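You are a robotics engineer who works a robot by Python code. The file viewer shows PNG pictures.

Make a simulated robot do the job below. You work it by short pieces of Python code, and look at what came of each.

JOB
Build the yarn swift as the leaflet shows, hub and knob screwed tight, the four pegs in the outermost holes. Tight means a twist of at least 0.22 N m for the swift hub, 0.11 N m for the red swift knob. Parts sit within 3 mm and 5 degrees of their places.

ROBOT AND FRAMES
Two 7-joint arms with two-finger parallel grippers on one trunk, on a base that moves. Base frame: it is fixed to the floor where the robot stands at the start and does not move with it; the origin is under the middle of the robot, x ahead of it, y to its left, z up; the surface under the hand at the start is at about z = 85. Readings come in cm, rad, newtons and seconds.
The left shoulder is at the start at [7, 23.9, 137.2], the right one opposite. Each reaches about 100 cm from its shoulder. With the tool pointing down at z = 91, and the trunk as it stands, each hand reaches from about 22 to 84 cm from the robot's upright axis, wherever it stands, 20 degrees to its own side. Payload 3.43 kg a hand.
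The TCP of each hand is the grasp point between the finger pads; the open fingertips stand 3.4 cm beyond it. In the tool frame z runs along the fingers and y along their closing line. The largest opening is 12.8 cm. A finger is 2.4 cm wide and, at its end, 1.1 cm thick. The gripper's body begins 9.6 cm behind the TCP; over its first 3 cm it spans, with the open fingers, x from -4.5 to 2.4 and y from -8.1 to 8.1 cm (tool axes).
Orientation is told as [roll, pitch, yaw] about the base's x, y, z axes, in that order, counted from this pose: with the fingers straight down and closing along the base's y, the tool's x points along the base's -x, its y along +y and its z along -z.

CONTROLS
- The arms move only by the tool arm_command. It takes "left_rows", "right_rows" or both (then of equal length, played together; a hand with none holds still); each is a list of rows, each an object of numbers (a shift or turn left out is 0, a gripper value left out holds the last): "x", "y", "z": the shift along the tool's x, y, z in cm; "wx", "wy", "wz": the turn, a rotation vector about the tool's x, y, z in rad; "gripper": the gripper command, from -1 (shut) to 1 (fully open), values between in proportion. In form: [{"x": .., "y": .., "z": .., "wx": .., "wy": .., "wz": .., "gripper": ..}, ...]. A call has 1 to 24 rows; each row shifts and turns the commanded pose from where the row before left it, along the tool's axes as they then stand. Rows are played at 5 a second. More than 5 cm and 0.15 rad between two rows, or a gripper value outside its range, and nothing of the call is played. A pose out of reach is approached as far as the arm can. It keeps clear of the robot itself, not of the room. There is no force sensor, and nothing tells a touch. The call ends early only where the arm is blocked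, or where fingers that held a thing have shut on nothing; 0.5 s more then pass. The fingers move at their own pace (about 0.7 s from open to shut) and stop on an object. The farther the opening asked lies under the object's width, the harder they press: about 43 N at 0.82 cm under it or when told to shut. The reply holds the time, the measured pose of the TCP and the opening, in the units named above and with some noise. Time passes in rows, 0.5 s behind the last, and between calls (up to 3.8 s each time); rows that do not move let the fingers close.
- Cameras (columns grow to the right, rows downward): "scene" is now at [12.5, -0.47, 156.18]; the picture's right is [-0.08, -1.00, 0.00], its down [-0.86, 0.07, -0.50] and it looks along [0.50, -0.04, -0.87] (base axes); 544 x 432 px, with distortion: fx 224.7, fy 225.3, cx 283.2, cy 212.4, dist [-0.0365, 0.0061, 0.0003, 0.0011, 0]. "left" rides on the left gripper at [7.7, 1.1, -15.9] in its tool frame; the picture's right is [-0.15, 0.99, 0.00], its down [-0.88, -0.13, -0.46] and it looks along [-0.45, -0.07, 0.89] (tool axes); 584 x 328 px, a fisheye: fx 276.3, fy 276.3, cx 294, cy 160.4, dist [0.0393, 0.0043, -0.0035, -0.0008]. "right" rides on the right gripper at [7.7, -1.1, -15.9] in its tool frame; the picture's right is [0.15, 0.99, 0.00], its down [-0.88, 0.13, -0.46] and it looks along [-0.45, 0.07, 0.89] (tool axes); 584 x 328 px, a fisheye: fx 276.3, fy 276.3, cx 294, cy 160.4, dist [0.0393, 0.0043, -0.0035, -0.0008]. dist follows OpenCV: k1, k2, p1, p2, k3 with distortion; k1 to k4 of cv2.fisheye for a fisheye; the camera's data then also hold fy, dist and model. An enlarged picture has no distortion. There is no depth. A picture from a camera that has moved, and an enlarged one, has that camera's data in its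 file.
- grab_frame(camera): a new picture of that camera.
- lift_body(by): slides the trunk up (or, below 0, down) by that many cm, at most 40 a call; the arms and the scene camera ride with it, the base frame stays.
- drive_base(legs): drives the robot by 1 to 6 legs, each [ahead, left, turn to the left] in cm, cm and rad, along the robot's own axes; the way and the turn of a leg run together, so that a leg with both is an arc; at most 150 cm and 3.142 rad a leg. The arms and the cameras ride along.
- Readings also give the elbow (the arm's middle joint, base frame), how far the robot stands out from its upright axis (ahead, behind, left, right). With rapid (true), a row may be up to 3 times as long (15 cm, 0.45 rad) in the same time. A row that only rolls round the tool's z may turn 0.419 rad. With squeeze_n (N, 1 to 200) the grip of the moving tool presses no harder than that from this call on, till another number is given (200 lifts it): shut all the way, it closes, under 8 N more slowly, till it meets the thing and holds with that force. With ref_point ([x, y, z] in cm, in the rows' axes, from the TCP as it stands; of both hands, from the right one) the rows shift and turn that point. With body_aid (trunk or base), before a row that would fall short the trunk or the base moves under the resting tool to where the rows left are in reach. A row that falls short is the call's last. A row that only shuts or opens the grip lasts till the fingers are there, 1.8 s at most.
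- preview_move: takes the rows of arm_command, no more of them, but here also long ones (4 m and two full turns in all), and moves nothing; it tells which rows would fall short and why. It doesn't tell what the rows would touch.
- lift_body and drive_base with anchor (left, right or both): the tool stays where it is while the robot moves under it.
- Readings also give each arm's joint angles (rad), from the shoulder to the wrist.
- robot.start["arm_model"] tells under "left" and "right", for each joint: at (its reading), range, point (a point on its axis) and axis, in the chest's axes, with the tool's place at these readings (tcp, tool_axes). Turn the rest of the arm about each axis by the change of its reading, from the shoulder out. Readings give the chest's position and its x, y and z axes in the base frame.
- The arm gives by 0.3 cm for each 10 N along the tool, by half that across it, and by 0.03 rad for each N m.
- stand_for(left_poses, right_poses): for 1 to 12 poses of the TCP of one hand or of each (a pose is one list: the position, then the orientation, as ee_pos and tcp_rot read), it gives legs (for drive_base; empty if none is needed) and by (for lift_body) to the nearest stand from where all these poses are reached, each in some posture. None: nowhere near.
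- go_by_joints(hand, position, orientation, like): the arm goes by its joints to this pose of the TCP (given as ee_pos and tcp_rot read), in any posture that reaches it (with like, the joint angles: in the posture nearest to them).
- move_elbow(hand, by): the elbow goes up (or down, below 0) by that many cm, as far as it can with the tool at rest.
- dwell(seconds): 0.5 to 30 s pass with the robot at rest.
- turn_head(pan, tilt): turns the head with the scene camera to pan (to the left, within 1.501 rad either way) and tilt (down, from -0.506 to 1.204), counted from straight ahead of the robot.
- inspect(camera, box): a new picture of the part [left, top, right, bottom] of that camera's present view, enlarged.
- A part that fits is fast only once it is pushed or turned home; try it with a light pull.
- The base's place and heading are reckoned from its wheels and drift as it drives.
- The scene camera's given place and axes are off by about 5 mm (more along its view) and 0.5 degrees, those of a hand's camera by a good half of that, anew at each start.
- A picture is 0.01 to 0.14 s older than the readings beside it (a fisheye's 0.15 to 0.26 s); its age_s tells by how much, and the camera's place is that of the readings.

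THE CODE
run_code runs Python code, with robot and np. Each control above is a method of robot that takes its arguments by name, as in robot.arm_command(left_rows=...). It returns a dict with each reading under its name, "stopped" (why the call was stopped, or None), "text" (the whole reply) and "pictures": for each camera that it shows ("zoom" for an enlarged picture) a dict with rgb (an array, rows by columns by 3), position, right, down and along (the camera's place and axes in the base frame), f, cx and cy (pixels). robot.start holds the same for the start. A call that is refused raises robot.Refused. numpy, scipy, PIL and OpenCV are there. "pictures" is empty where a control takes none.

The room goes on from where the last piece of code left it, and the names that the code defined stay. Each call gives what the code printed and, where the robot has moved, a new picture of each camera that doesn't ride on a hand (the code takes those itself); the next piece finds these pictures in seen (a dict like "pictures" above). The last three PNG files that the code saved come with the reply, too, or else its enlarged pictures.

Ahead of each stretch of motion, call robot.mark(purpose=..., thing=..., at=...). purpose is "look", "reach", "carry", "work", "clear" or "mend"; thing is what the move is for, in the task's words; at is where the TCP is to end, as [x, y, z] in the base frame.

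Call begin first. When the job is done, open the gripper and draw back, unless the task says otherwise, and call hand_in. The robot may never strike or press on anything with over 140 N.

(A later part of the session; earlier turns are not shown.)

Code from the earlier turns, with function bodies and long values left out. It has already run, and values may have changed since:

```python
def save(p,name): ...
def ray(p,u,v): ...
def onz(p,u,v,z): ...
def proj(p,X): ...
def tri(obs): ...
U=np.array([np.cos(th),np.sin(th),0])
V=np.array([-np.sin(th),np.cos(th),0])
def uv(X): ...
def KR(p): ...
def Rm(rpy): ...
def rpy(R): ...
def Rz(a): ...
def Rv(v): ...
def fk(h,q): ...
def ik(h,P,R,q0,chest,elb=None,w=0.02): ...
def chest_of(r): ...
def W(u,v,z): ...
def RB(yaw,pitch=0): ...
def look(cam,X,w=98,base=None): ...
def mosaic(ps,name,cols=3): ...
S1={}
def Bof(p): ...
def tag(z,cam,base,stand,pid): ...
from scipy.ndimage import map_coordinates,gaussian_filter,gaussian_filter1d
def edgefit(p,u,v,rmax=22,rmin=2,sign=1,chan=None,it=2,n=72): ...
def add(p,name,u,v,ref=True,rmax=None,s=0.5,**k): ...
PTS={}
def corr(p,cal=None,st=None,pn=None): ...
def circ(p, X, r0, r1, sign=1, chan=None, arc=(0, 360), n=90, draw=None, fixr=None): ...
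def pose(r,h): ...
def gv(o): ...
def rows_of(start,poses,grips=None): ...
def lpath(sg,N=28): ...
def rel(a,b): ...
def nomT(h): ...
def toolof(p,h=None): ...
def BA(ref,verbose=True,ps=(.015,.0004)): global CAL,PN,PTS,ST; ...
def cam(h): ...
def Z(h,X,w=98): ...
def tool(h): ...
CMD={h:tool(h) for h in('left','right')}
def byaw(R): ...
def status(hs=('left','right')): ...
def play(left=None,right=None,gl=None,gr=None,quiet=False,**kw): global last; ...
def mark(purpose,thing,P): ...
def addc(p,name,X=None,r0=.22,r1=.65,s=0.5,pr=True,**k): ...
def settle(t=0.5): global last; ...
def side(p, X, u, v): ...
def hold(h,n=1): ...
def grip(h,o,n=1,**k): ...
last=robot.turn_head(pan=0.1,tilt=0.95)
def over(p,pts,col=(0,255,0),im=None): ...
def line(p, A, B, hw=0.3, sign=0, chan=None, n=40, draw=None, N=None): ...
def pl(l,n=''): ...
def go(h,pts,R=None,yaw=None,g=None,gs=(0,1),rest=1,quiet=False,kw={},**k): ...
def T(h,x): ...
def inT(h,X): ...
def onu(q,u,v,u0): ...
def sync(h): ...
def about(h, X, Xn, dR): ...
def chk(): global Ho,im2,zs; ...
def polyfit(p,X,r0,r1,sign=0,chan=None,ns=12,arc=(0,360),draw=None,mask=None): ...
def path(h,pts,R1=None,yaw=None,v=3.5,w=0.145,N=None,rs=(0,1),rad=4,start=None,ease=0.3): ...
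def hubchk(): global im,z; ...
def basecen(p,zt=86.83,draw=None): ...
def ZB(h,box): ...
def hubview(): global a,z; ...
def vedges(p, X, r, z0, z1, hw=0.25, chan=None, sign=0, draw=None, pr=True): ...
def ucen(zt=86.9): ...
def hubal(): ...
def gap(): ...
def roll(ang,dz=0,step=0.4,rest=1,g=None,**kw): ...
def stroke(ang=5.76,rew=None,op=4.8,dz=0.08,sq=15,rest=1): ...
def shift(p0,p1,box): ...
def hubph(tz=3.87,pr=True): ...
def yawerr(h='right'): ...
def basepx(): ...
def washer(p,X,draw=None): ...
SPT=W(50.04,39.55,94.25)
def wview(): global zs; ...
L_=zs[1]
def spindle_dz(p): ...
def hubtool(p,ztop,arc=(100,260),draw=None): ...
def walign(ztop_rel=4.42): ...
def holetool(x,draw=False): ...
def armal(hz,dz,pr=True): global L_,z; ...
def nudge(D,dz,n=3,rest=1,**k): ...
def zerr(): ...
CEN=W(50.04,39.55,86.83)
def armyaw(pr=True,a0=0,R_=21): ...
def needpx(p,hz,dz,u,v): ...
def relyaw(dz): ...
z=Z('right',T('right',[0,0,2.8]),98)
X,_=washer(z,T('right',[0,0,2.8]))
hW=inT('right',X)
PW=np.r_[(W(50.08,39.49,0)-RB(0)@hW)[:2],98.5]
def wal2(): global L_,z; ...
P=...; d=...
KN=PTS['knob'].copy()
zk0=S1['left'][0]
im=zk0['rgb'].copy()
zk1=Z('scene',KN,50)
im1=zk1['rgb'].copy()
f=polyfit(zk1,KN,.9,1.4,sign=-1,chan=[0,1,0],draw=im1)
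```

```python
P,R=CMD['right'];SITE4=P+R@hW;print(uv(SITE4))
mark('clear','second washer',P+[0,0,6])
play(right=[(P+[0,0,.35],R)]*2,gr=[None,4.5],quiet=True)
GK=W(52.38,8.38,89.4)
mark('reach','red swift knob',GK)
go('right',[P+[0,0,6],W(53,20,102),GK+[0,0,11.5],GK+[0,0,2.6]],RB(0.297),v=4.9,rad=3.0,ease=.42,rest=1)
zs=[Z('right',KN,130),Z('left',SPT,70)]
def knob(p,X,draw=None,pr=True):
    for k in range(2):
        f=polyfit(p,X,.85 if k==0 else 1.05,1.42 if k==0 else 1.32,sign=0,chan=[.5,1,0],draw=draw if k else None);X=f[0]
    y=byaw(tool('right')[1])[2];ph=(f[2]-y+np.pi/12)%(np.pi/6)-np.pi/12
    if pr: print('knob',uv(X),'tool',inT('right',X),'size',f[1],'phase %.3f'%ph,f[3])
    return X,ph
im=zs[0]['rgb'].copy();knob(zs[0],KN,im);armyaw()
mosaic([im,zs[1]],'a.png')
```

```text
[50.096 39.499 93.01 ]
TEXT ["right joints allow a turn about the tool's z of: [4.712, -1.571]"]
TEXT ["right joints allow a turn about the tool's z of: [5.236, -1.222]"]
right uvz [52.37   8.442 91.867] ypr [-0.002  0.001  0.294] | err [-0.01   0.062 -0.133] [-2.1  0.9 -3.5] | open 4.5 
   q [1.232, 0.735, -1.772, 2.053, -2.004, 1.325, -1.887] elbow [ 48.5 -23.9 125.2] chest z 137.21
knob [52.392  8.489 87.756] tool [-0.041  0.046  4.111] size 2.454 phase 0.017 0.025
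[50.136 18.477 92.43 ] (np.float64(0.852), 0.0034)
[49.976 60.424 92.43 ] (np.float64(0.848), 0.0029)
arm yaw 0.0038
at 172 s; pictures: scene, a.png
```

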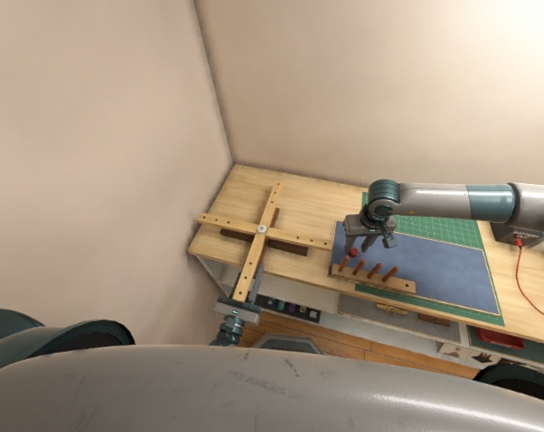

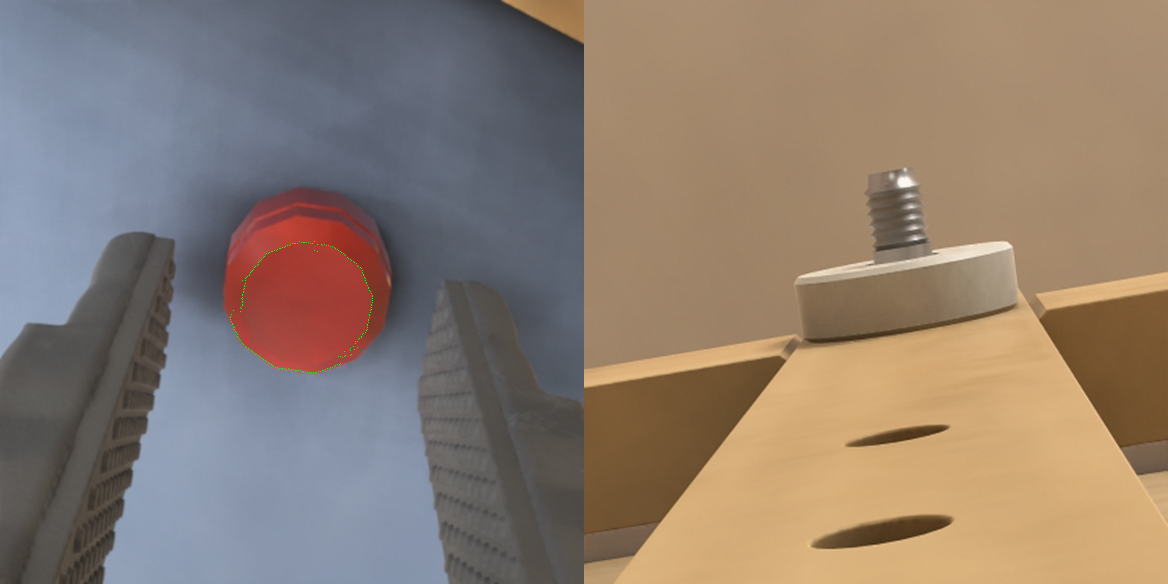

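```python
def knob(p,X,draw=None,pr=True):
    y=byaw(tool('right')[1])[2];yd=np.degrees(y)
    for k in range(2):
        f=polyfit(p,X-[0,0,.4],1.2 if k==0 else 1.35,1.8 if k==0 else 1.65,sign=-1,chan=[1,-1.5,0],arc=(yd-70,yd+60),draw=draw if k else None);X=f[0]+[0,0,.4]
    g=polyfit(p,X,1.03,1.32,sign=0,chan=[1,1,1],arc=(yd+90,yd+270),draw=draw)
    ph=[(x[2]-y+np.pi/12)%(np.pi/6)-np.pi/12 for x in(f,g)]
    if pr: print('knob outer',inT('right',X),f[1],'ph %.3f'%ph[0],f[3],'| top',inT('right',g[0]),g[1],'ph %.3f'%ph[1],g[3])
    return (X if f[3]<g[3] else g[0]),(ph[0] if f[3]<g[3] else ph[1])
X,_=knob(zs[0],KN);d=X-tool('right')[0];d[2]=0;print(uv(d))
P=CMD['right'][0]
go('right',[P+0.7*d-[0,0,2.5]],v=1.3,g=3.8,rest=0,quiet=True)
grip('right',0,squeeze_n=25)
z=Z('right',T('right',[0,0,1.6]),98);im=z['rgb'].copy();X,ph=knob(z,T('right',[0,0,1.6]),im);hK=inT('right',X)
mosaic([im,Z('left',KN,60)],'a.png')
```

```text
knob outer [0.056 0.072 4.111] 2.986 ph 0.003 0.0009 | top [0.053 0.073 4.111] 2.311 ph -0.001 0.0024
[-0.078  0.045  0.   ]
TEXT ["right joints allow a turn about the tool's z of: [5.411, -1.222]"]
TEXT ["right joints allow a turn about the tool's z of: [5.411, -1.222]"]
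right uvz [52.331  8.402 89.491] ypr [-0.004 -0.001  0.295] | err [ 0.005 -0.009 -0.009] [-3.5 -1.8 -1.9] | open 3.03 
   q [1.194, 0.723, -1.787, 2.016, -2.046, 1.297, -1.894] elbow [ 48.1 -23.  123.8] chest z 137.21
knob outer [-0.041 -0.026  1.6  ] 2.969 ph 0.002 0.0009 | top [-0.039 -0.029  1.6  ] 2.312 ph 0.003 0.0013
at 174 s; pictures: scene, a.png
```

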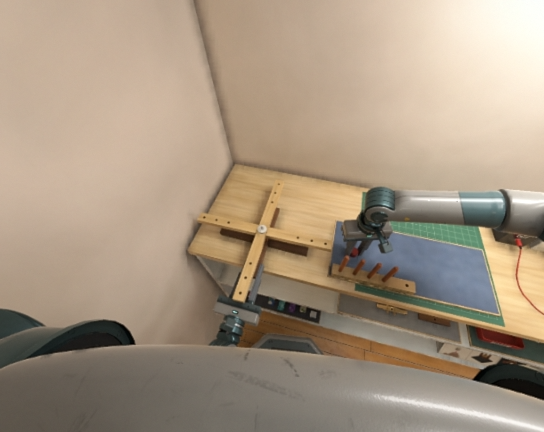

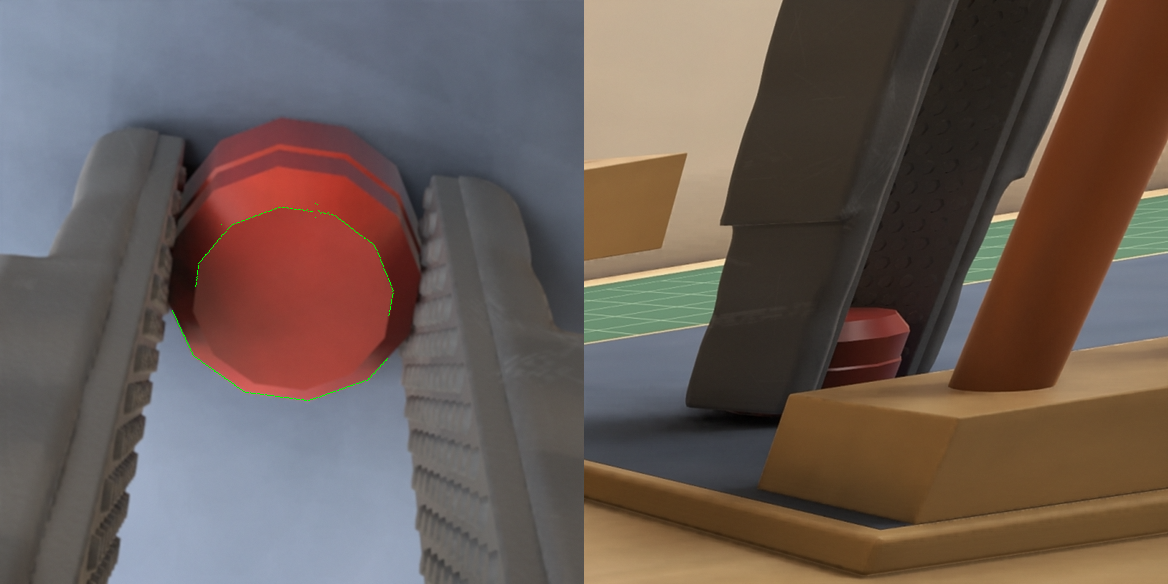

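```python
RK=RB(1.25);PK=np.r_[(W(50.09,39.52,0)-RK@hK)[:2],98.75]
mark('carry','red swift knob',PK-[0,0,1])
P=CMD['right'][0]
go('right',[P+[0,0,12],PK+[0,0,3],PK],RK,v=4.5,rad=3.5,ease=.45,rs=(.2,.85),rest=1)
def kview():
    global z,L_
    z=Z('right',T('right',[0,0,2.5]),130);L_=Z('left',SPT,70);im=z['rgb'].copy();r=knob(z,T('right',hK),im)
    mosaic([im,L_,Z('scene',SPT,45)],'a.png');return r
kview()
def cross_in_tool(zt):
    c=np.r_[CEN[:2],zt];o=[]
    for dv in(U*12,-U*12,U*16.5,-U*16.5):
        f=circ(Z('right',c+dv,98),c+dv,.2,.75);o.append(f[0]);print(uv(f[0]),f[1:])
    print('spans',np.linalg.norm(o[0]-o[1]),np.linalg.norm(o[2]-o[3]))
    s=33/np.linalg.norm(o[2]-o[3]);cp_=corr(cam('right'))['position'];m=cp_+(np.mean(o,0)-cp_)*s
    print('centre',uv(m),'need',uv(m-T('right',hK+[0,0,2.2])));return m
m=cross_in_tool(92.35)
```

```text
TEXT ["right joints allow a turn about the tool's z of: [5.76, -0.349]"]
right uvz [50.044 39.6   98.738] ypr [ 0.    -0.001  1.249] | err [-0.009  0.111 -0.012] [ 1.1 -0.2 -1.3] | open 3.03 
   q [1.374, 0.016, -1.738, 1.63, -1.784, 1.415, -2.592] elbow [ 54.4   6.4 128.2] chest z 137.2
knob outer [-0.043 -0.025  1.6  ] 2.964 ph 0.001 0.0015 | top [-0.042 -0.031  1.6  ] 2.315 ph 0.001 0.0017
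[61.968 39.594 92.35 ] (np.float64(0.85), 0.0031)
[37.892 39.64  92.35 ] (np.float64(0.853), 0.0041)
[66.47  39.598 92.35 ] (np.float64(0.848), 0.0025)
[33.377 39.638 92.35 ] (np.float64(0.849), 0.0025)
spans 24.075297039194947 33.09339080104413
centre [49.923 39.596 92.413] need [-0.157 -0.046 -2.525]
at 179 s; pictures: scene, a.png
```

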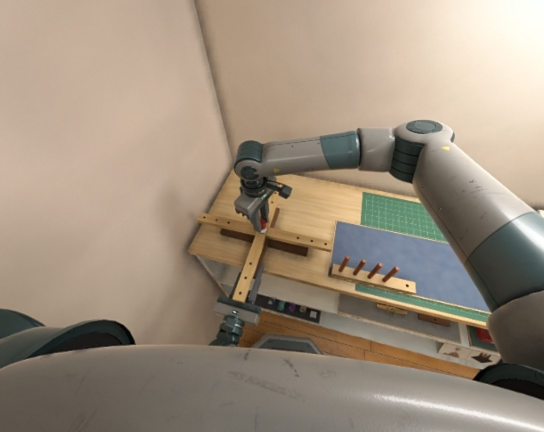

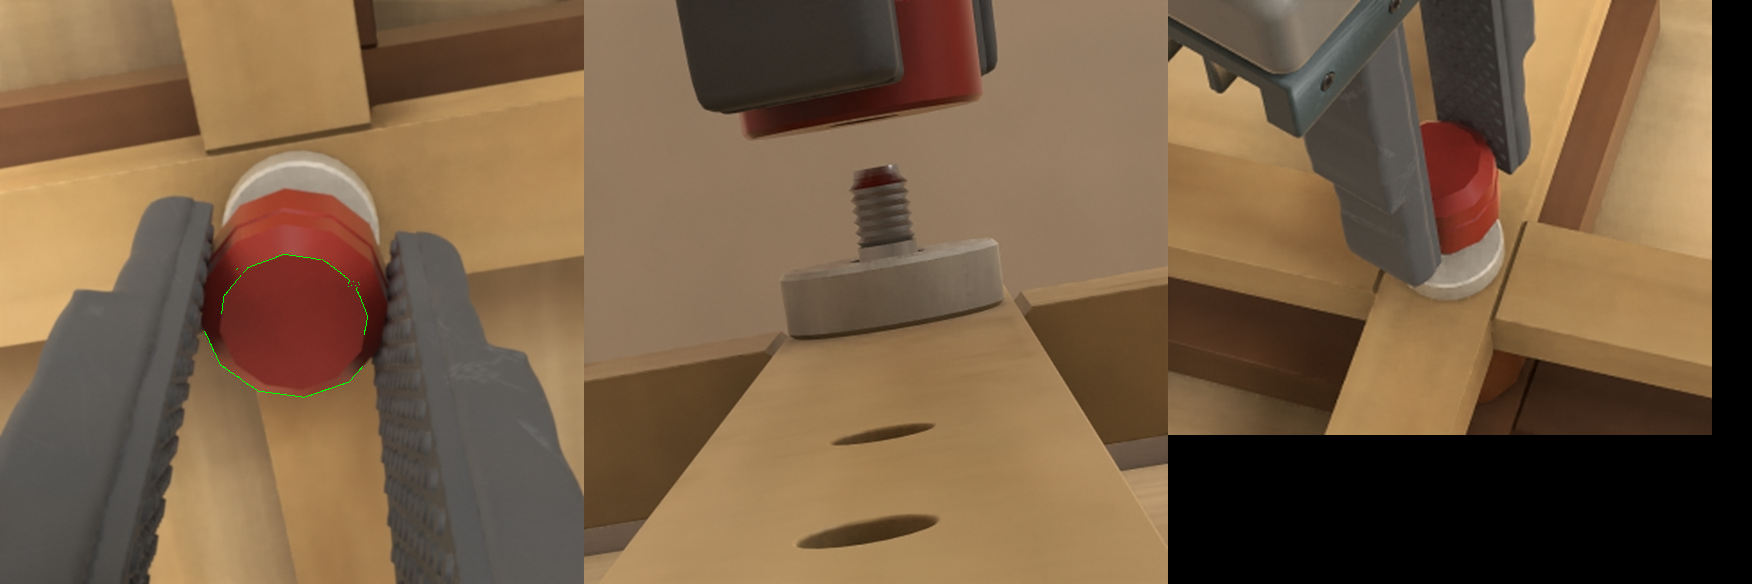

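```python
nudge(W(-.12,-.02,0),.45,n=2,rest=1)
kview();m=cross_in_tool(92.35)
```

```text
TEXT ["right joints allow a turn about the tool's z of: [5.934, -0.349]"]
right uvz [49.896 39.536 98.116] ypr [-0.002  0.     1.25 ] | err [-0.036  0.067 -0.184] [-0.9 -1.6  0.5] | open 3.03 
   q [1.367, 0.014, -1.745, 1.627, -1.791, 1.41, -2.592] elbow [ 54.2   6.6 127.8] chest z 137.19
knob outer [-0.044 -0.026  1.6  ] 2.962 ph 0.002 0.0013 | top [-0.043 -0.031  1.6  ] 2.314 ph 0.004 0.0018
[61.841 39.475 92.35 ] (np.float64(0.844), 0.0041)
[37.941 39.464 92.35 ] (np.float64(0.847), 0.0018)
[66.32  39.476 92.35 ] (np.float64(0.84), 0.0026)
[33.46  39.457 92.35 ] (np.float64(0.844), 0.0043)
spans 23.900588751624916 32.860099117130055
centre [49.897 39.5   92.258] need [-0.042 -0.064 -2.057]
at 179 s; pictures: scene, a.png
```

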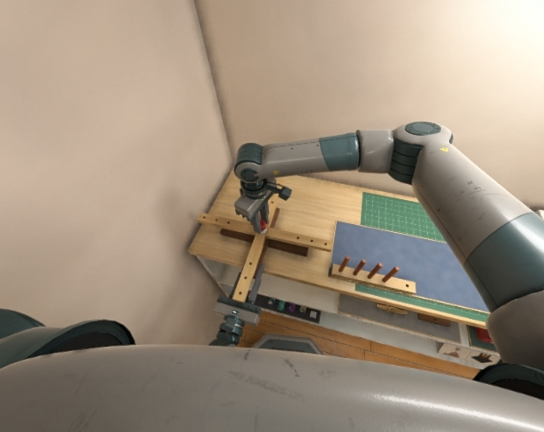

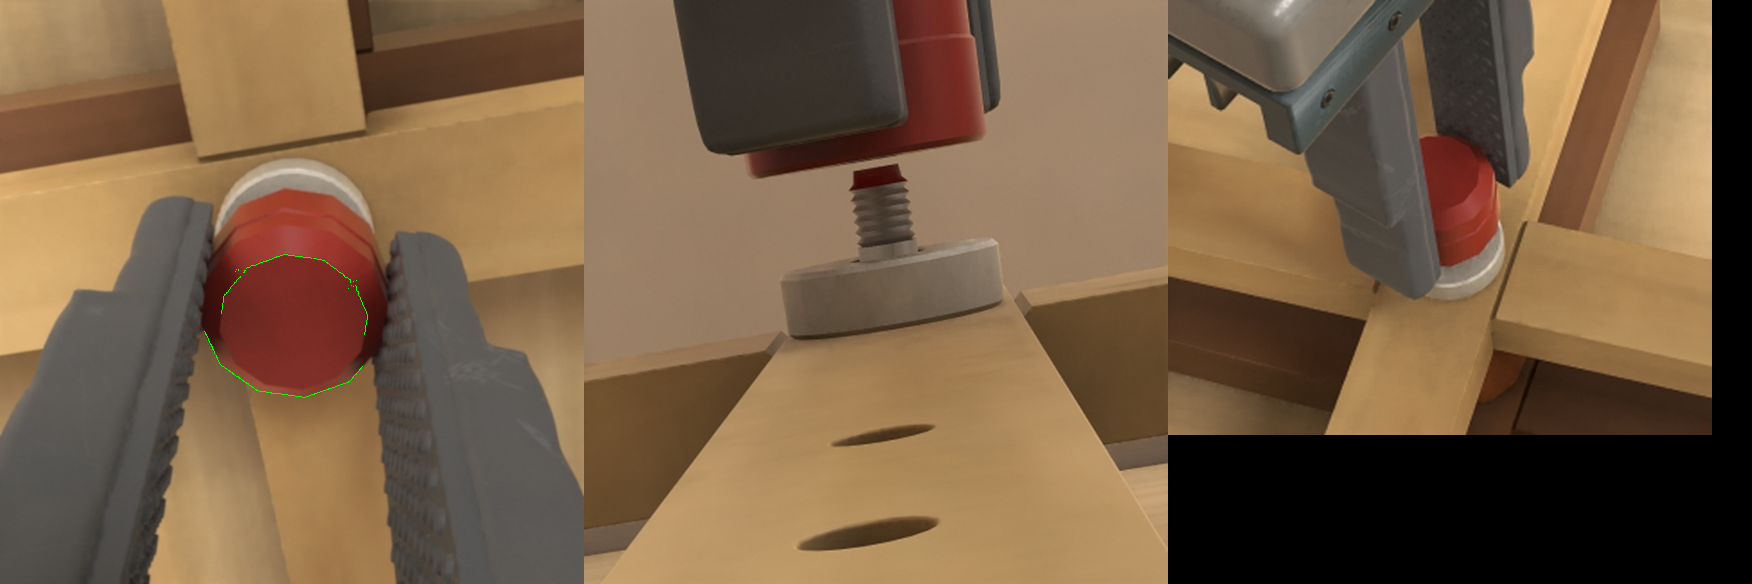

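```python
nudge(W(-.035,-.065,0),.55,n=3,rest=1)
kview();m=cross_in_tool(92.35)
```

```text
TEXT ["right joints allow a turn about the tool's z of: [5.934, -0.349]"]
right uvz [49.933 39.394 97.661] ypr [-0.004 -0.001  1.25 ] | err [ 0.035 -0.011 -0.089] [-0.7 -4.3  0.4] | open 3.03 
   q [1.361, 0.014, -1.751, 1.627, -1.799, 1.405, -2.59] elbow [ 53.9   6.4 127.8] chest z 137.2
knob outer [-0.045 -0.027  1.6  ] 2.963 ph 0.001 0.0017 | top [-0.042 -0.03   1.6  ] 2.314 ph 0.002 0.0016
[61.894 39.426 92.35 ] (np.float64(0.845), 0.0023)
[38.089 39.377 92.35 ] (np.float64(0.841), 0.0014)
[66.373 39.427 92.35 ] (np.float64(0.84), 0.0023)
[33.633 39.373 92.35 ] (np.float64(0.838), 0.0024)
spans 23.805216992148164 32.73990024559069
centre [50.011 39.46  92.182] need [ 0.024  0.038 -1.678]
at 180 s; pictures: scene, a.png
```

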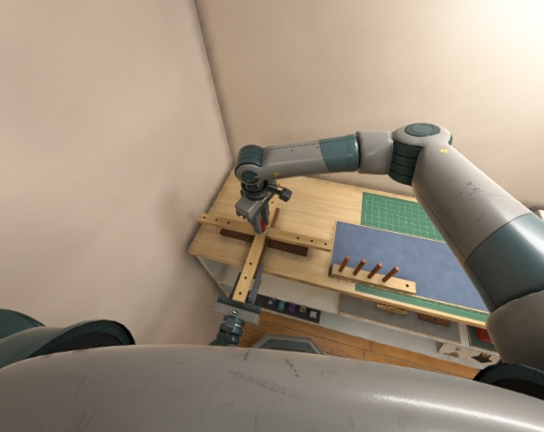

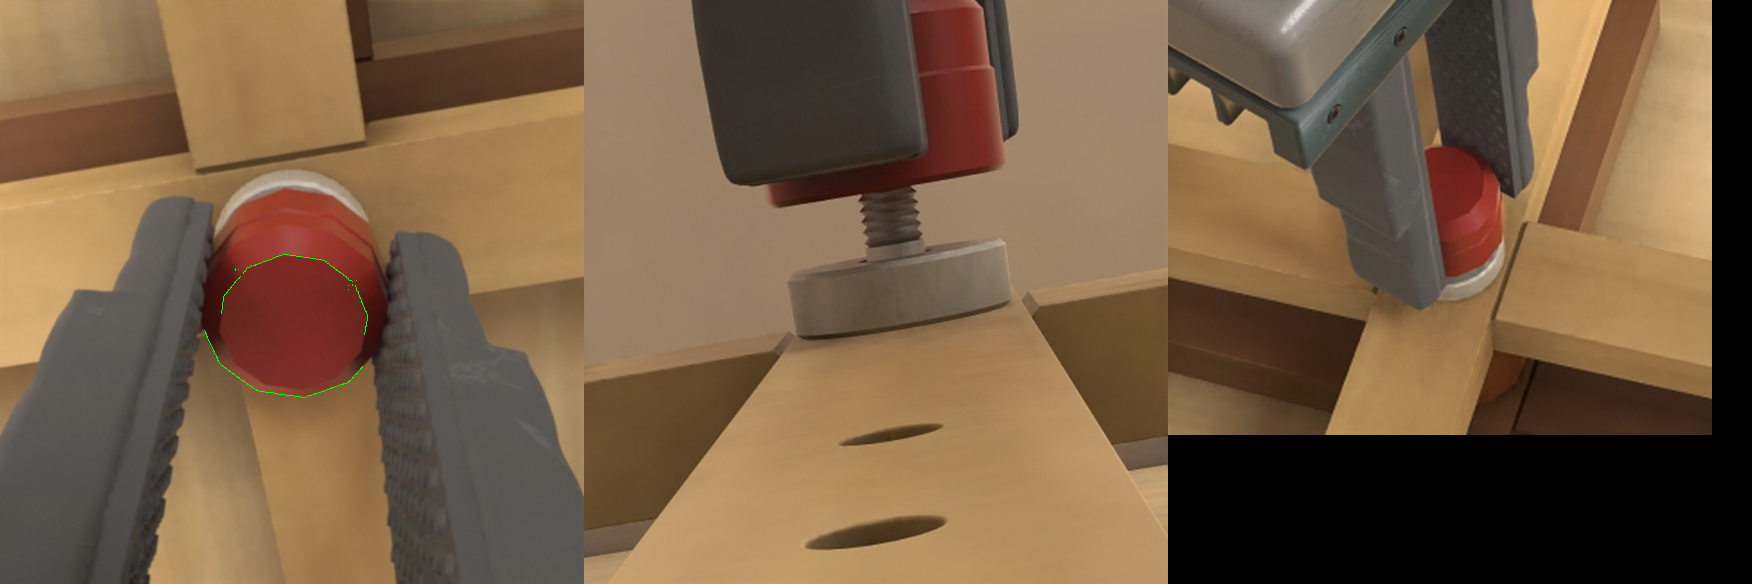

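```python
def kgap():
    global L_
    L_=Z('left',SPT,70);q=corr(L_);g=L_['rgb'].astype(float);red=(g[...,0]-g[...,1])/(g.sum(2)+20)
    zz=np.linspace(92.2,94.8,521);out=[]
    P=np.array([[np.r_[SPT[:2],x]+W(-1.45,s,0) for x in zz] for s in(-.25,0,.25)]);px=proj(q,P.reshape(-1,3)).reshape(3,-1,2)
    pr=map_coordinates(red,[px[...,1],px[...,0]],order=1).mean(0);lum=map_coordinates(g[...,0],[px[...,1],px[...,0]],order=1).mean(0)
    dl=gaussian_filter1d(lum,3,order=1);zb=zz[:140][dl[:140].argmin()]
    dr=gaussian_filter1d(pr,3,order=1);m=zz>zb+.7;zk=zz[m][dr[m].argmax()]
    print('knob bottom above arm %.3f'%(zk-zb));return zk-zb
kgap()
P,R=CMD['right'];mark('work','red swift knob',P-[0,0,.7])
P=P+W(.02,.05,-.2);n=14
play(right=[(P,R)]+[(P,R@Rv([0,0,5.76*k/n])) for k in range(1,n+1)]+[(P,R@Rv([0,0,5.76]))],squeeze_n=15)
kview();kgap();armyaw(False)
```

```text
knob bottom above arm 1.585
TEXT ["right joints allow a turn about the tool's z of: [0.175, -6.109]"]
right uvz [49.85  39.461 97.643] ypr [-0.001  0.005  1.774] | err [-0.068  0.006  0.093] [-4.5 -1.5  0.6] | open 3.02 
   q [0.806, -0.08, -1.066, 1.623, -2.41, 2.023, 2.81] elbow [ 43.3   8.7 108.8] chest z 137.12
knob outer [-0.055 -0.023  1.6  ] 2.964 ph 0.013 0.0018 | top [-0.048 -0.025  1.6  ] 2.316 ph 0.013 0.0018
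knob bottom above arm 1.320
arm yaw 0.0015
at 184 s; pictures: scene, a.png
```

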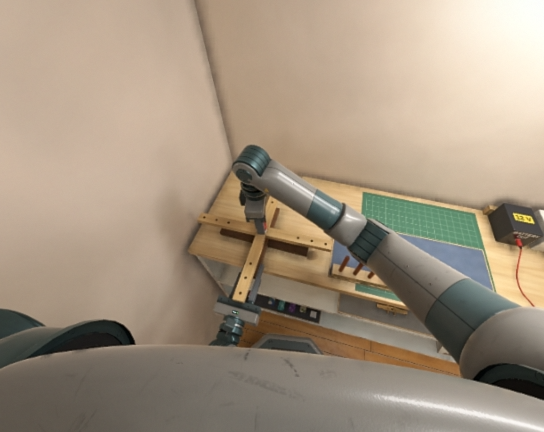

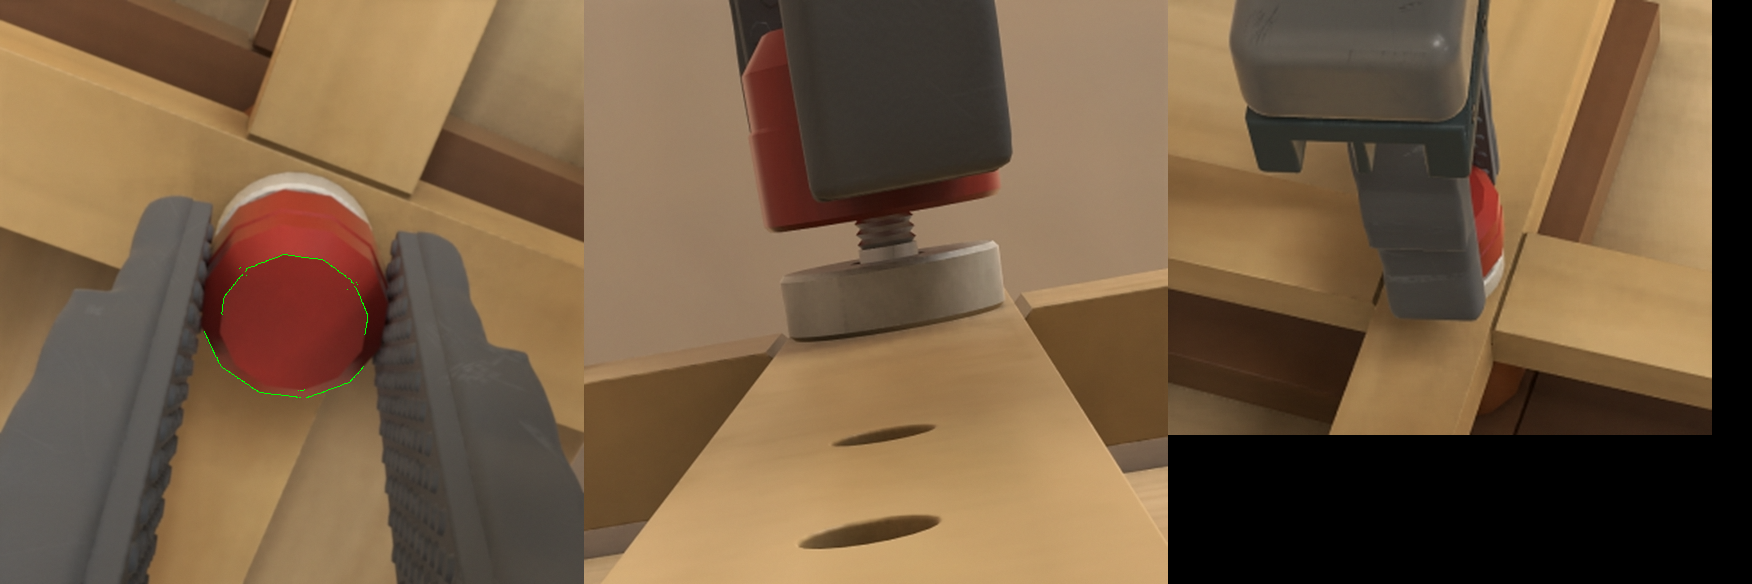

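```python
stroke(ang=5.236,rew=5.76,op=4.3,dz=0.14)
kview();kgap();armyaw(False)
```

```text
TEXT ["right joints allow a turn about the tool's z of: [5.934, -0.349]"]
TEXT ["right joints allow a turn about the tool's z of: [0.698, -5.585]"]
right uvz [49.908 39.514 97.372] ypr [0.004 0.006 2.289] | err [-0.01   0.059 -0.038] [-6.8 -0.7 -8.5] | open 3.15 
   q [1.047, 0.009, -1.377, 1.618, -2.098, 1.766, 2.51] elbow [ 49.8   6.1 116.4] chest z 137.17
knob outer [-0.102 -0.012  1.6  ] 2.982 ph 0.018 0.002 | top [-0.094 -0.011  1.6  ] 2.338 ph 0.018 0.0014
knob bottom above arm 1.225
arm yaw 0.0028
at 193 s; pictures: scene, a.png
```

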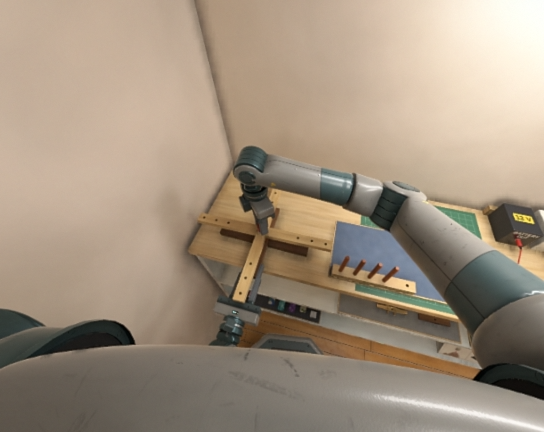

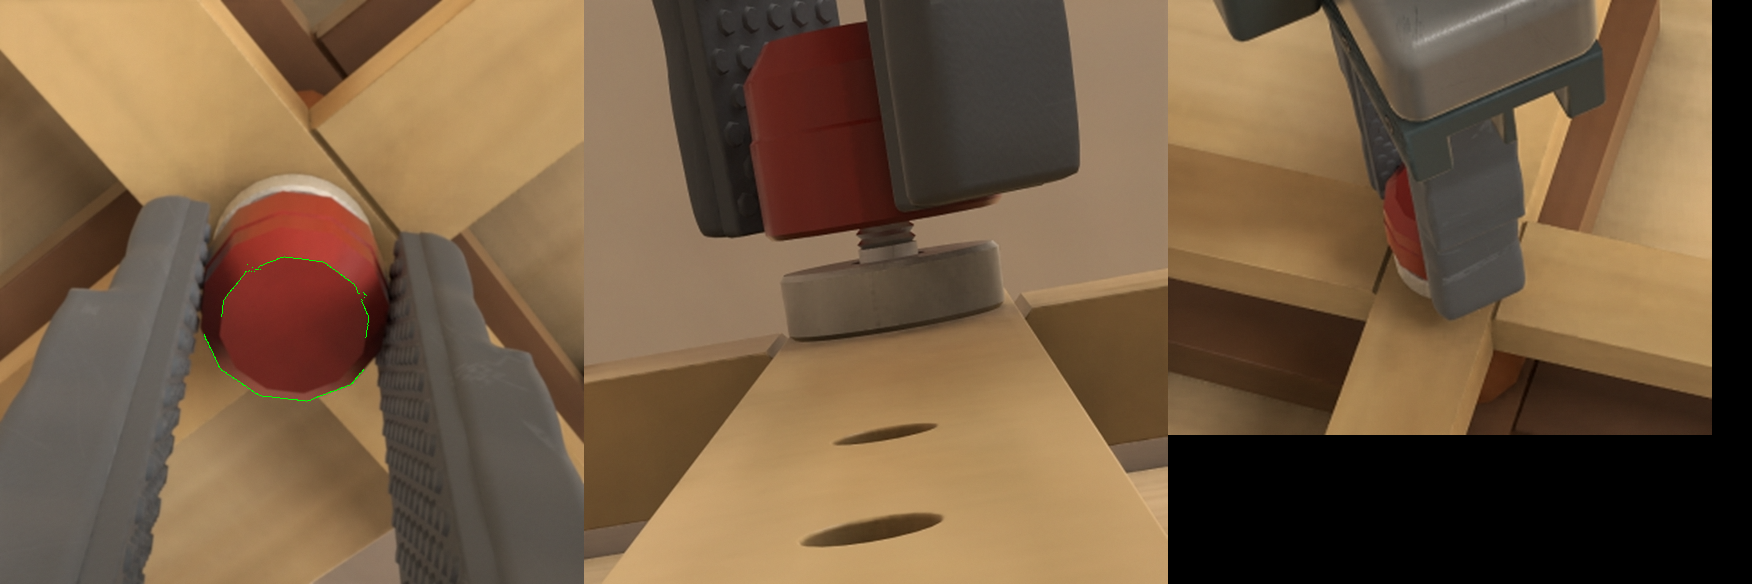

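```python
for k in range(2):
    stroke(ang=5.236,rew=5.236,op=4.3,dz=0.1)
    X,ph=kview();kgap();armyaw(False)
    if abs(ph)>0.04: break
```

```text
TEXT ["right joints allow a turn about the tool's z of: [5.934, -0.349]"]
TEXT ["right joints allow a turn about the tool's z of: [0.698, -5.585]"]
right uvz [49.892 39.471 97.126] ypr [0.    0.002 2.29 ] | err [-0.026  0.017 -0.184] [-1.7 -1.  -7.2] | open 3.01 
   q [1.052, 0.012, -1.384, 1.62, -2.093, 1.754, 2.513] elbow [ 49.9   5.9 116.4] chest z 137.19
knob outer [-0.119 -0.016  1.6  ] 2.985 ph 0.023 0.0017 | top [-0.108 -0.013  1.6  ] 2.344 ph 0.023 0.0016
knob bottom above arm 1.110
arm yaw 0.0042
TEXT ["right joints allow a turn about the tool's z of: [5.934, -0.349]"]
TEXT ["right joints allow a turn about the tool's z of: [0.698, -5.585]"]
right uvz [49.906 39.446 97.053] ypr [0.003 0.008 2.289] | err [-0.012 -0.009 -0.157] [-8.  -3.  -8.7] | open 3.03 
   q [1.058, 0.01, -1.395, 1.616, -2.089, 1.749, 2.517] elbow [ 49.9   6.1 116.8] chest z 137.2
knob outer [-0.182 -0.012  1.599] 2.99 ph 0.002 0.0015 | top [-0.18  -0.011  1.599] 2.344 ph 0.001 0.0016
knob bottom above arm 1.010
arm yaw 0.0069
at 209 s; pictures: scene, a.png
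```

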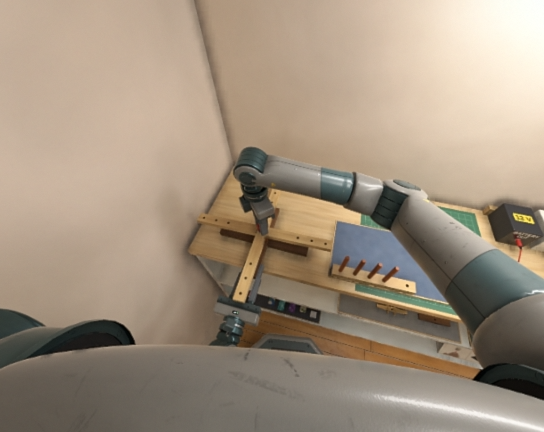

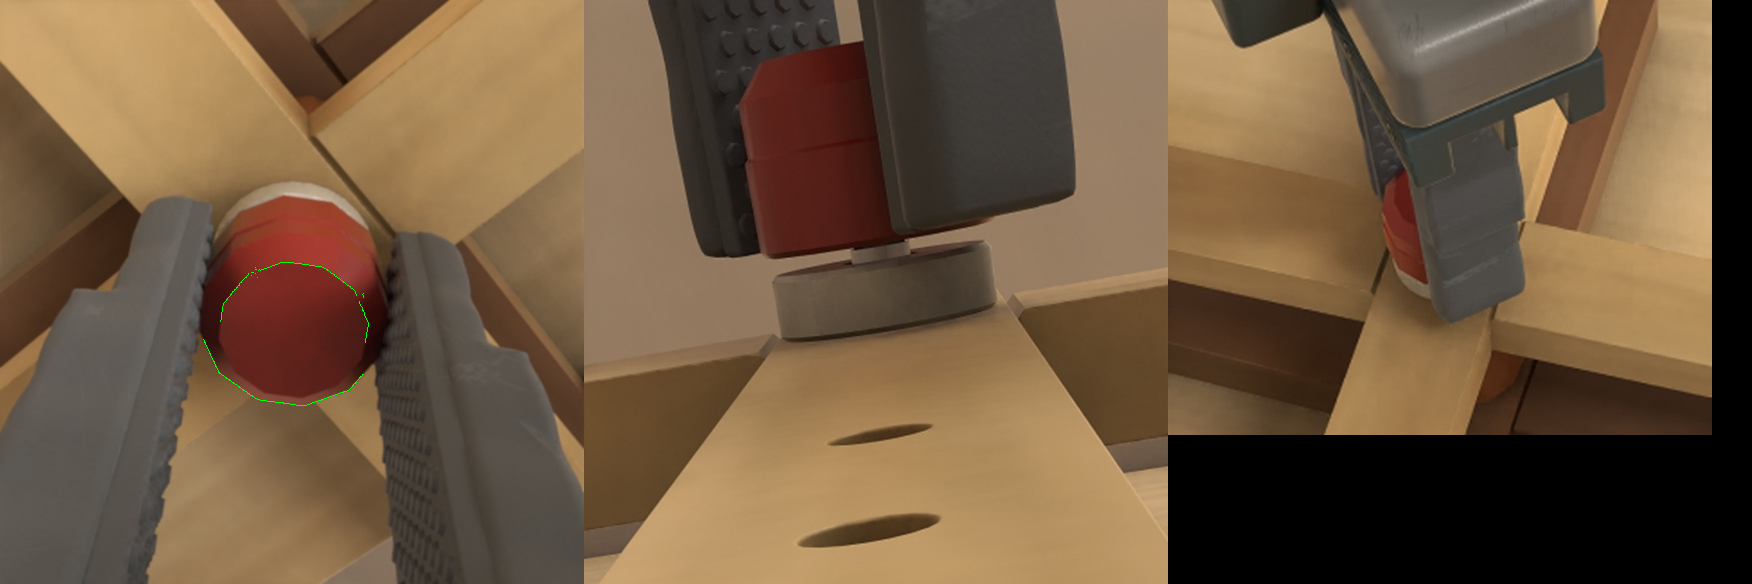

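```python
hK=np.array([-.05,-.02,1.45])
stroke(ang=1.65,rew=5.236,op=4.3,dz=0.03,sq=12,rest=0);tot=1.65
while True:
    z=Z('right',T('right',[0,0,2.5]),130);X,ph=knob(z,T('right',hK),pr=False);print('tot %.2f ph %.3f yawerr %.4f left %.4f'%(tot,ph,yawerr(),yawerr('left')),last['right_opening'],end=' ');kgap()
    if abs(ph)>0.045 or tot>5.2: break
    roll(0.4,quiet=True,rest=0);tot+=.4
kview();armyaw(False)
```

```text
TEXT ["right joints allow a turn about the tool's z of: [5.934, -0.349]"]
TEXT ["right joints allow a turn about the tool's z of: [4.189, -2.094]"]
right uvz [49.891 39.45  96.993] ypr [-0.004 -0.003 -0.402] | err [-0.027 -0.004 -0.187] [-4.8 -1.8 -2.5] | open 3.13 
   q [1.367, 0.009, -1.775, 1.616, -1.792, 1.382, -0.937] elbow [ 54.    6.8 128. ] chest z 137.2
tot 1.65 ph -0.015 yawerr -0.0025 left -0.0075 3.13 knob bottom above arm 0.985
TEXT ["right joints allow a turn about the tool's z of: [3.84, -2.443]"]
tot 2.05 ph -0.014 yawerr 0.0013 left -0.0067 3.13 knob bottom above arm 0.975
TEXT ["right joints allow a turn about the tool's z of: [3.491, -2.793]"]
tot 2.45 ph -0.014 yawerr -0.0021 left -0.0082 3.13 knob bottom above arm 0.960
TEXT ["right joints allow a turn about the tool's z of: [2.967, -3.142]"]
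tot 2.85 ph -0.011 yawerr -0.0000 left -0.0071 3.13 knob bottom above arm 0.955
TEXT ["right joints allow a turn about the tool's z of: [2.618, -3.665]"]
tot 3.25 ph -0.009 yawerr 0.0028 left -0.0093 3.13 knob bottom above arm 0.945
TEXT ["right joints allow a turn about the tool's z of: [2.269, -4.014]"]
tot 3.65 ph 0.045 yawerr 0.0021 left -0.0102 3.14 knob bottom above arm 0.945
TEXT ["right joints allow a turn about the tool's z of: [1.92, -4.363]"]
tot 4.05 ph -0.130 yawerr 0.0041 left -0.0067 3.01 knob bottom above arm 0.940
knob outer [ 0.024 -0.013  1.45 ] 2.965 ph -0.131 0.001 | top [ 0.019 -0.016  1.45 ] 2.32 ph -0.131 0.0019
arm yaw 0.0069
at 220 s; pictures: scene, a.png
```

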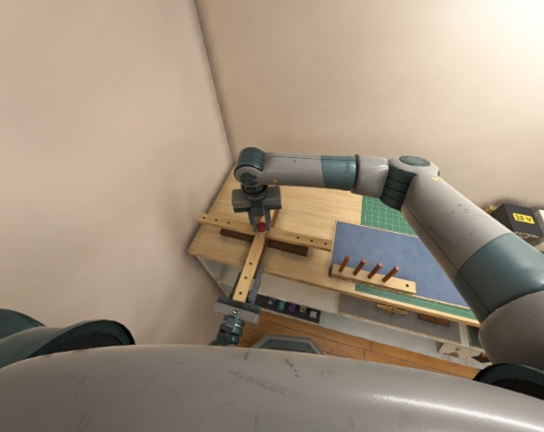

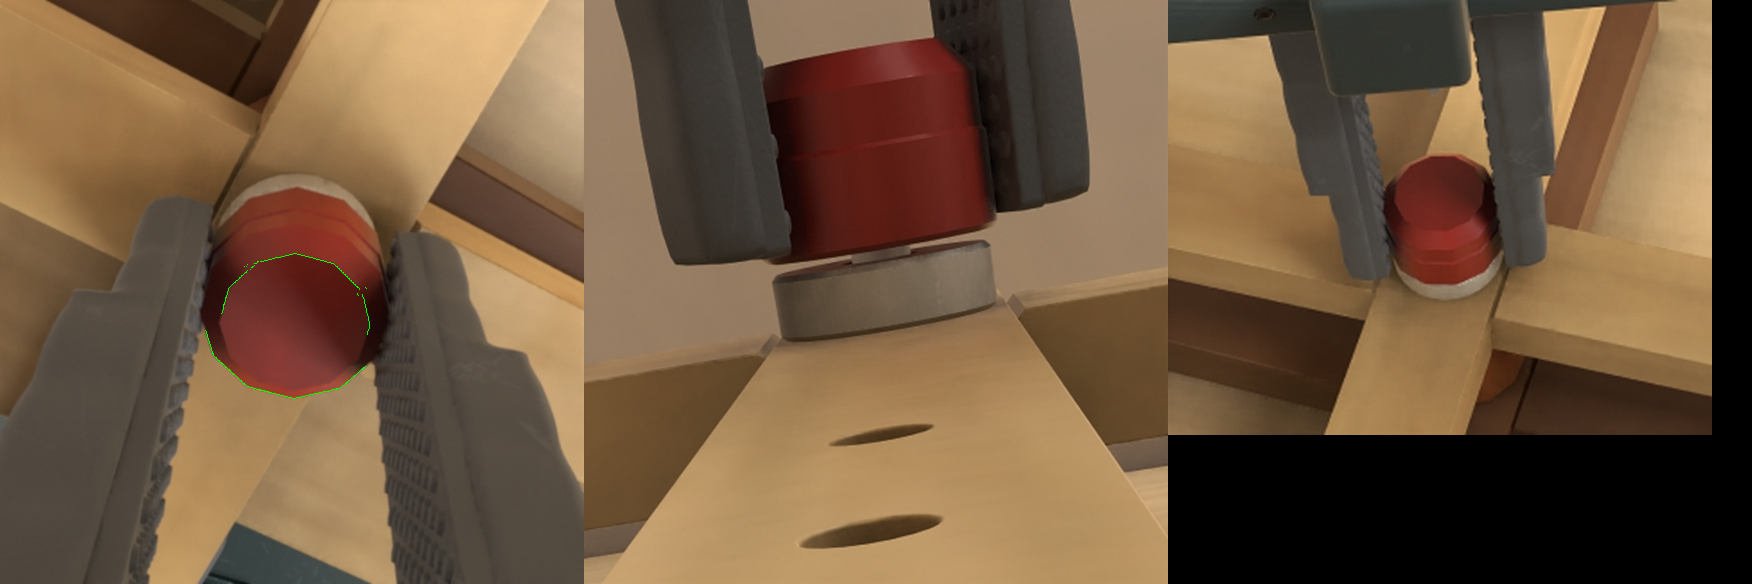

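```python
roll(0.3,step=0.1,dz=1e-4,quiet=True,rest=1,squeeze_n=18)
z=Z('right',T('right',[0,0,2.5]),130);X,ph=knob(z,T('right',hK));print('yawerr %.4f left %.4f'%(yawerr(),yawerr('left')),last['right_opening'])
def imgyaw():
    c=np.r_[CEN[:2],92.3];o=[circ(Z('right',c+dv,98),c+dv,.2,.75)[0] for dv in(V*12,-V*12)]
    d=inT('right',o[0])-inT('right',o[1]);return np.arctan2(d[1],d[0])
y0=(yawerr(),yawerr('left'),imgyaw(),last['right_joint angles'][6])
grip('right',4.5,n=2,squeeze_n=40)
print('spring back',y0[0]-yawerr(),y0[1]-yawerr('left'),y0[2]-imgyaw(),y0[3]-last['right_joint angles'][6])
kview();kgap()
```

```text
TEXT ["right joints allow a turn about the tool's z of: [1.571, -4.712]"]
knob outer [ 0.139 -0.008  1.45 ] 2.957 ph 0.146 0.0012 | top [ 0.139 -0.011  1.45 ] 2.318 ph 0.148 0.0018
yawerr 0.0061 left -0.0125 3.11
TEXT ["right joints allow a turn about the tool's z of: [1.571, -4.712]"]
right uvz [49.81  39.377 97.147] ypr [ 0.007  0.    -3.103] | err [-0.107 -0.077 -0.033] [-7.2 -0.5 -3.1] | open 4.48 
   q [1.166, 0.024, -1.527, 1.616, -1.976, 1.625, 1.686] elbow [ 51.9   5.8 120.5] chest z 137.2
spring back 0.00914229425399539 -0.003921230503863716 0.018433316304368397 -0.006999999999999895
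knob outer [ 0.02  -0.025  1.45 ] 2.966 ph 0.167 0.0009 | top [ 0.014 -0.028  1.45 ] 2.314 ph 0.169 0.0019
knob bottom above arm 0.945
at 223 s; pictures: scene, a.png
```

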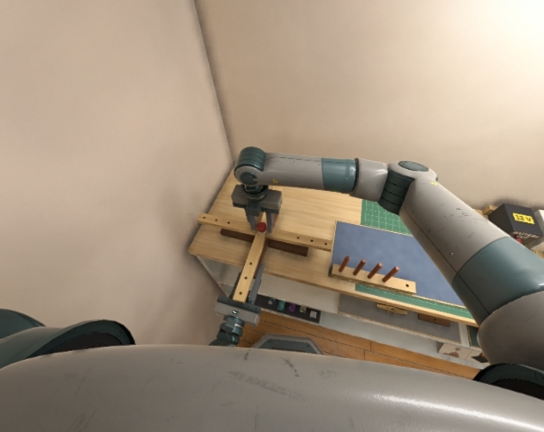

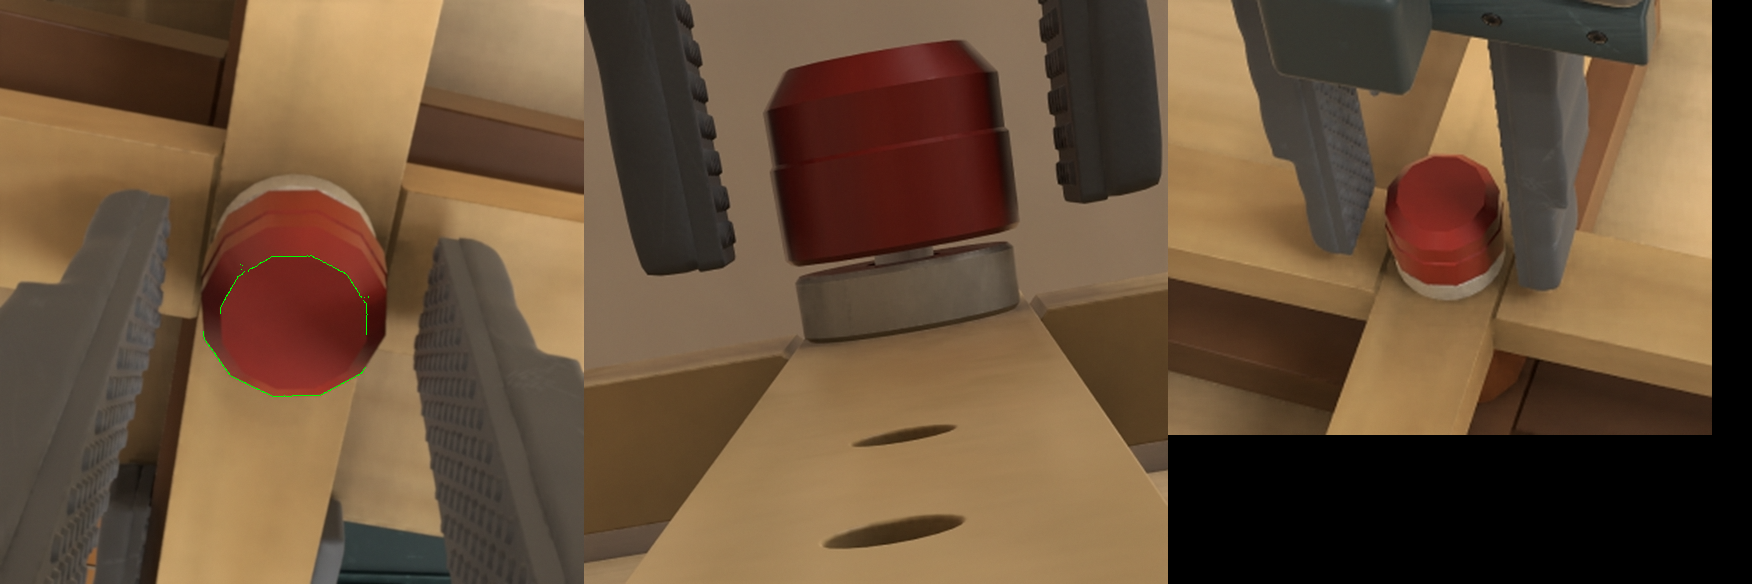

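```python
BETA=0.38
def RP(y,b=None): return RB(y,-(BETA if b is None else b))
print(uv(RP(0.7)[:,2]),uv(RP(0.7)[:,0]))
chs=chest_of(last);q=np.array([1.3,.7,-1.8,2.2,-2,1.2,-2.3])
HOLES=dict(left=(W(49.95,60.4,92.43),1.35),back=(W(71,39.5,92.43),0.65),front=(W(29.05,39.35,92.43),1.2),right=(W(50.1,18.5,92.43),0.7))
for n in('p4','p3','p2','p1'):
    P=PTS[n]-[0,0,1.4];q,e,pts=ik('right',P,RP(.65),q,chs);print(n,q,round(e,2),uv(pts[3]),uv(pts[5]))
for n,(X,y) in HOLES.items():
    for dz in(8.6,15):
        q,e,pts=ik('right',X+[0,0,dz],RP(y),q,chs);print(n,q,round(e,2),uv(pts[3]),uv(pts[5]))
GP=PTS['p4']-[0,0,1.4];P=CMD['right'][0];y0=byaw(CMD['right'][1])[2]
p=path('right',[P+[0,0,8.5],GP+[0,0,9],GP+[0,0,5.6]],RP(.65),yaw=.65-y0,v=4.9,rad=4,ease=.35);print(len(p),y0)
pp=p[2::3]+[(GP,RP(.65)),(GP+[0,0,12],RP(.65)),(HOLES['left'][0]+[0,0,15],RP(1.35)),(HOLES['left'][0]+[0,0,8],RP(1.35))]
print(robot.preview_move(right_rows=rows_of(CMD['right'],pp))['text'])
```

```text
[ 0.284  0.239 -0.929] [-0.71  -0.598 -0.371]
p4 [ 1.093  0.787 -1.764  2.465 -2.558  1.396 -1.869] 0.0 [ 45.269 -25.836 121.812] [ 37.585   6.879 118.076]
p3 [ 1.095  0.927 -1.784  2.494 -2.574  1.31  -1.938] 0.0 [ 42.179 -30.629 123.758] [ 37.594   2.386 118.077]
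p2 [ 1.1    1.071 -1.804  2.504 -2.579  1.208 -2.023] 0.0 [ 38.42  -34.962 126.042] [ 37.592  -2.113 118.07 ]
p1 [ 1.108  1.213 -1.823  2.496 -2.564  1.093 -2.127] 0.0 [ 34.182 -38.589 128.54 ] [ 37.605  -6.615 118.088]
left [ 1.249 -0.277 -1.573  1.24  -2.015  1.193 -2.795] 0.0 [ 48.336  18.08  124.589] [ 48.032  51.851 122.945]
left [ 1.337 -0.274 -1.508  1.295 -1.955  1.273 -2.77 ] 0.0 [ 49.414  18.087 128.183] [ 48.032  51.851 129.345]
back [ 1.266  0.116 -1.483  1.324 -2.128  1.259 -2.399] 0.0 [ 53.607   2.08  124.742] [ 64.026  34.197 122.943]
back [ 1.347  0.127 -1.441  1.377 -2.063  1.344 -2.389] 0.0 [ 54.552   1.757 128.241] [ 64.025  34.197 129.343]
front [ 1.094 -0.026 -1.716  2.28  -2.378  1.648 -1.949] 0.0 [ 49.457   7.617 117.299] [ 25.877  31.185 122.945]
front [ 1.178 -0.07  -1.586  2.338 -2.223  1.737 -1.901] 0.0 [ 50.641   9.719 121.022] [ 25.876  31.185 129.345]
right [ 1.125  0.65  -1.535  2.332 -2.329  1.472 -2.026] 0.0 [ 48.521 -20.549 121.881] [ 43.4    12.857 122.943]
right [ 1.237  0.644 -1.461  2.392 -2.168  1.546 -1.992] 0.0 [ 50.187 -20.077 125.794] [ 43.399  12.857 129.343]
30 -3.099999999999999
right hand would fall short: row 8, 9, 10, 11, 12, 13 (row 8: joint 4 at its end (1 is at the shoulder); short by 2.1 cm and 0.227 rad; another posture of the arm reaches the last pose; with body_aid the robot looks for a place from which the rows are in reach)
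at 223 s; pictures: scene
```

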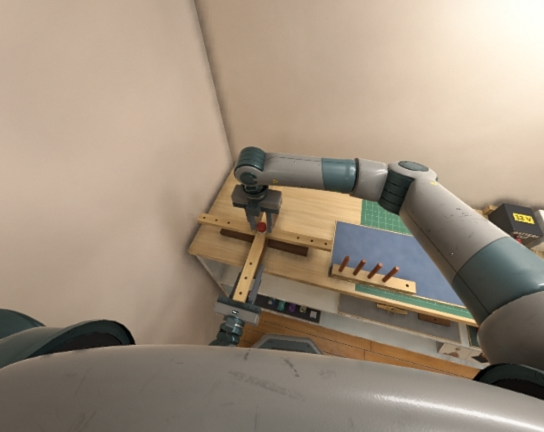

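```python
for b,y in((0.28,1.1),(0.22,1.1),(0.22,0.9),(0.15,0.9),(0,0.9)):
    for n in('p4','p1'):
        P=PTS[n]+[0,0,4.2];q,e,pts=ik('right',P,RP(y,b),q,chs);print(b,y,n,q,round(e,2))
BETA=0.26;YP=1.1
p=path('right',[P+[0,0,8.5],GP+[0,0,8.5]+U*2,GP+[0,0,5.6]],RP(YP),yaw=YP-y0,v=4.9,rad=4,ease=.35);print(len(p),y0)
pp=p[2::3]+[(GP,RP(YP)),(GP+[0,0,5],RP(YP)),(GP+W(4,6,11),RP(YP)),(HOLES['left'][0]+[0,0,15],RP(1.4)),(HOLES['left'][0]+[0,0,8],RP(1.4))]
print(robot.preview_move(right_rows=rows_of(CMD['right'],pp))['text'])
```

```text
0.28 1.1 p4 [ 1.175  0.832 -1.585  2.463 -2.154  1.369 -2.443] 0.0
0.28 1.1 p1 [ 1.164  1.255 -1.602  2.488 -2.075  1.157 -2.798] 0.0
0.22 1.1 p4 [ 1.201  0.798 -1.593  2.441 -2.097  1.415 -2.436] 0.0
0.22 1.1 p1 [ 1.191  1.215 -1.609  2.48  -2.042  1.231 -2.778] 0.0
0.22 0.9 p4 [ 1.169  0.777 -1.565  2.458 -2.14   1.484 -2.215] 0.0
0.22 0.9 p1 [ 1.154  1.204 -1.578  2.505 -2.102  1.276 -2.54 ] 0.0
0.15 0.9 p4 [ 1.201  0.744 -1.577  2.422 -2.061  1.515 -2.216] 0.0
0.15 0.9 p1 [ 1.188  1.16  -1.589  2.484 -2.042  1.346 -2.531] 0.0
0 0.9 p4 [ 1.254  0.674 -1.601  2.336 -1.905  1.578 -2.226] 0.0
0 0.9 p1 [ 1.246  1.067 -1.616  2.426 -1.921  1.476 -2.511] 0.0
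34 -3.099999999999999
right hand would fall short: row 7, 8, 9 (row 7: joint 4 at its end (1 is at the shoulder); short by 5.1 cm and 0.314 rad; another posture of the arm reaches the last pose; with body_aid the robot looks for a place from which the rows are in reach)
at 223 s; pictures: scene
```

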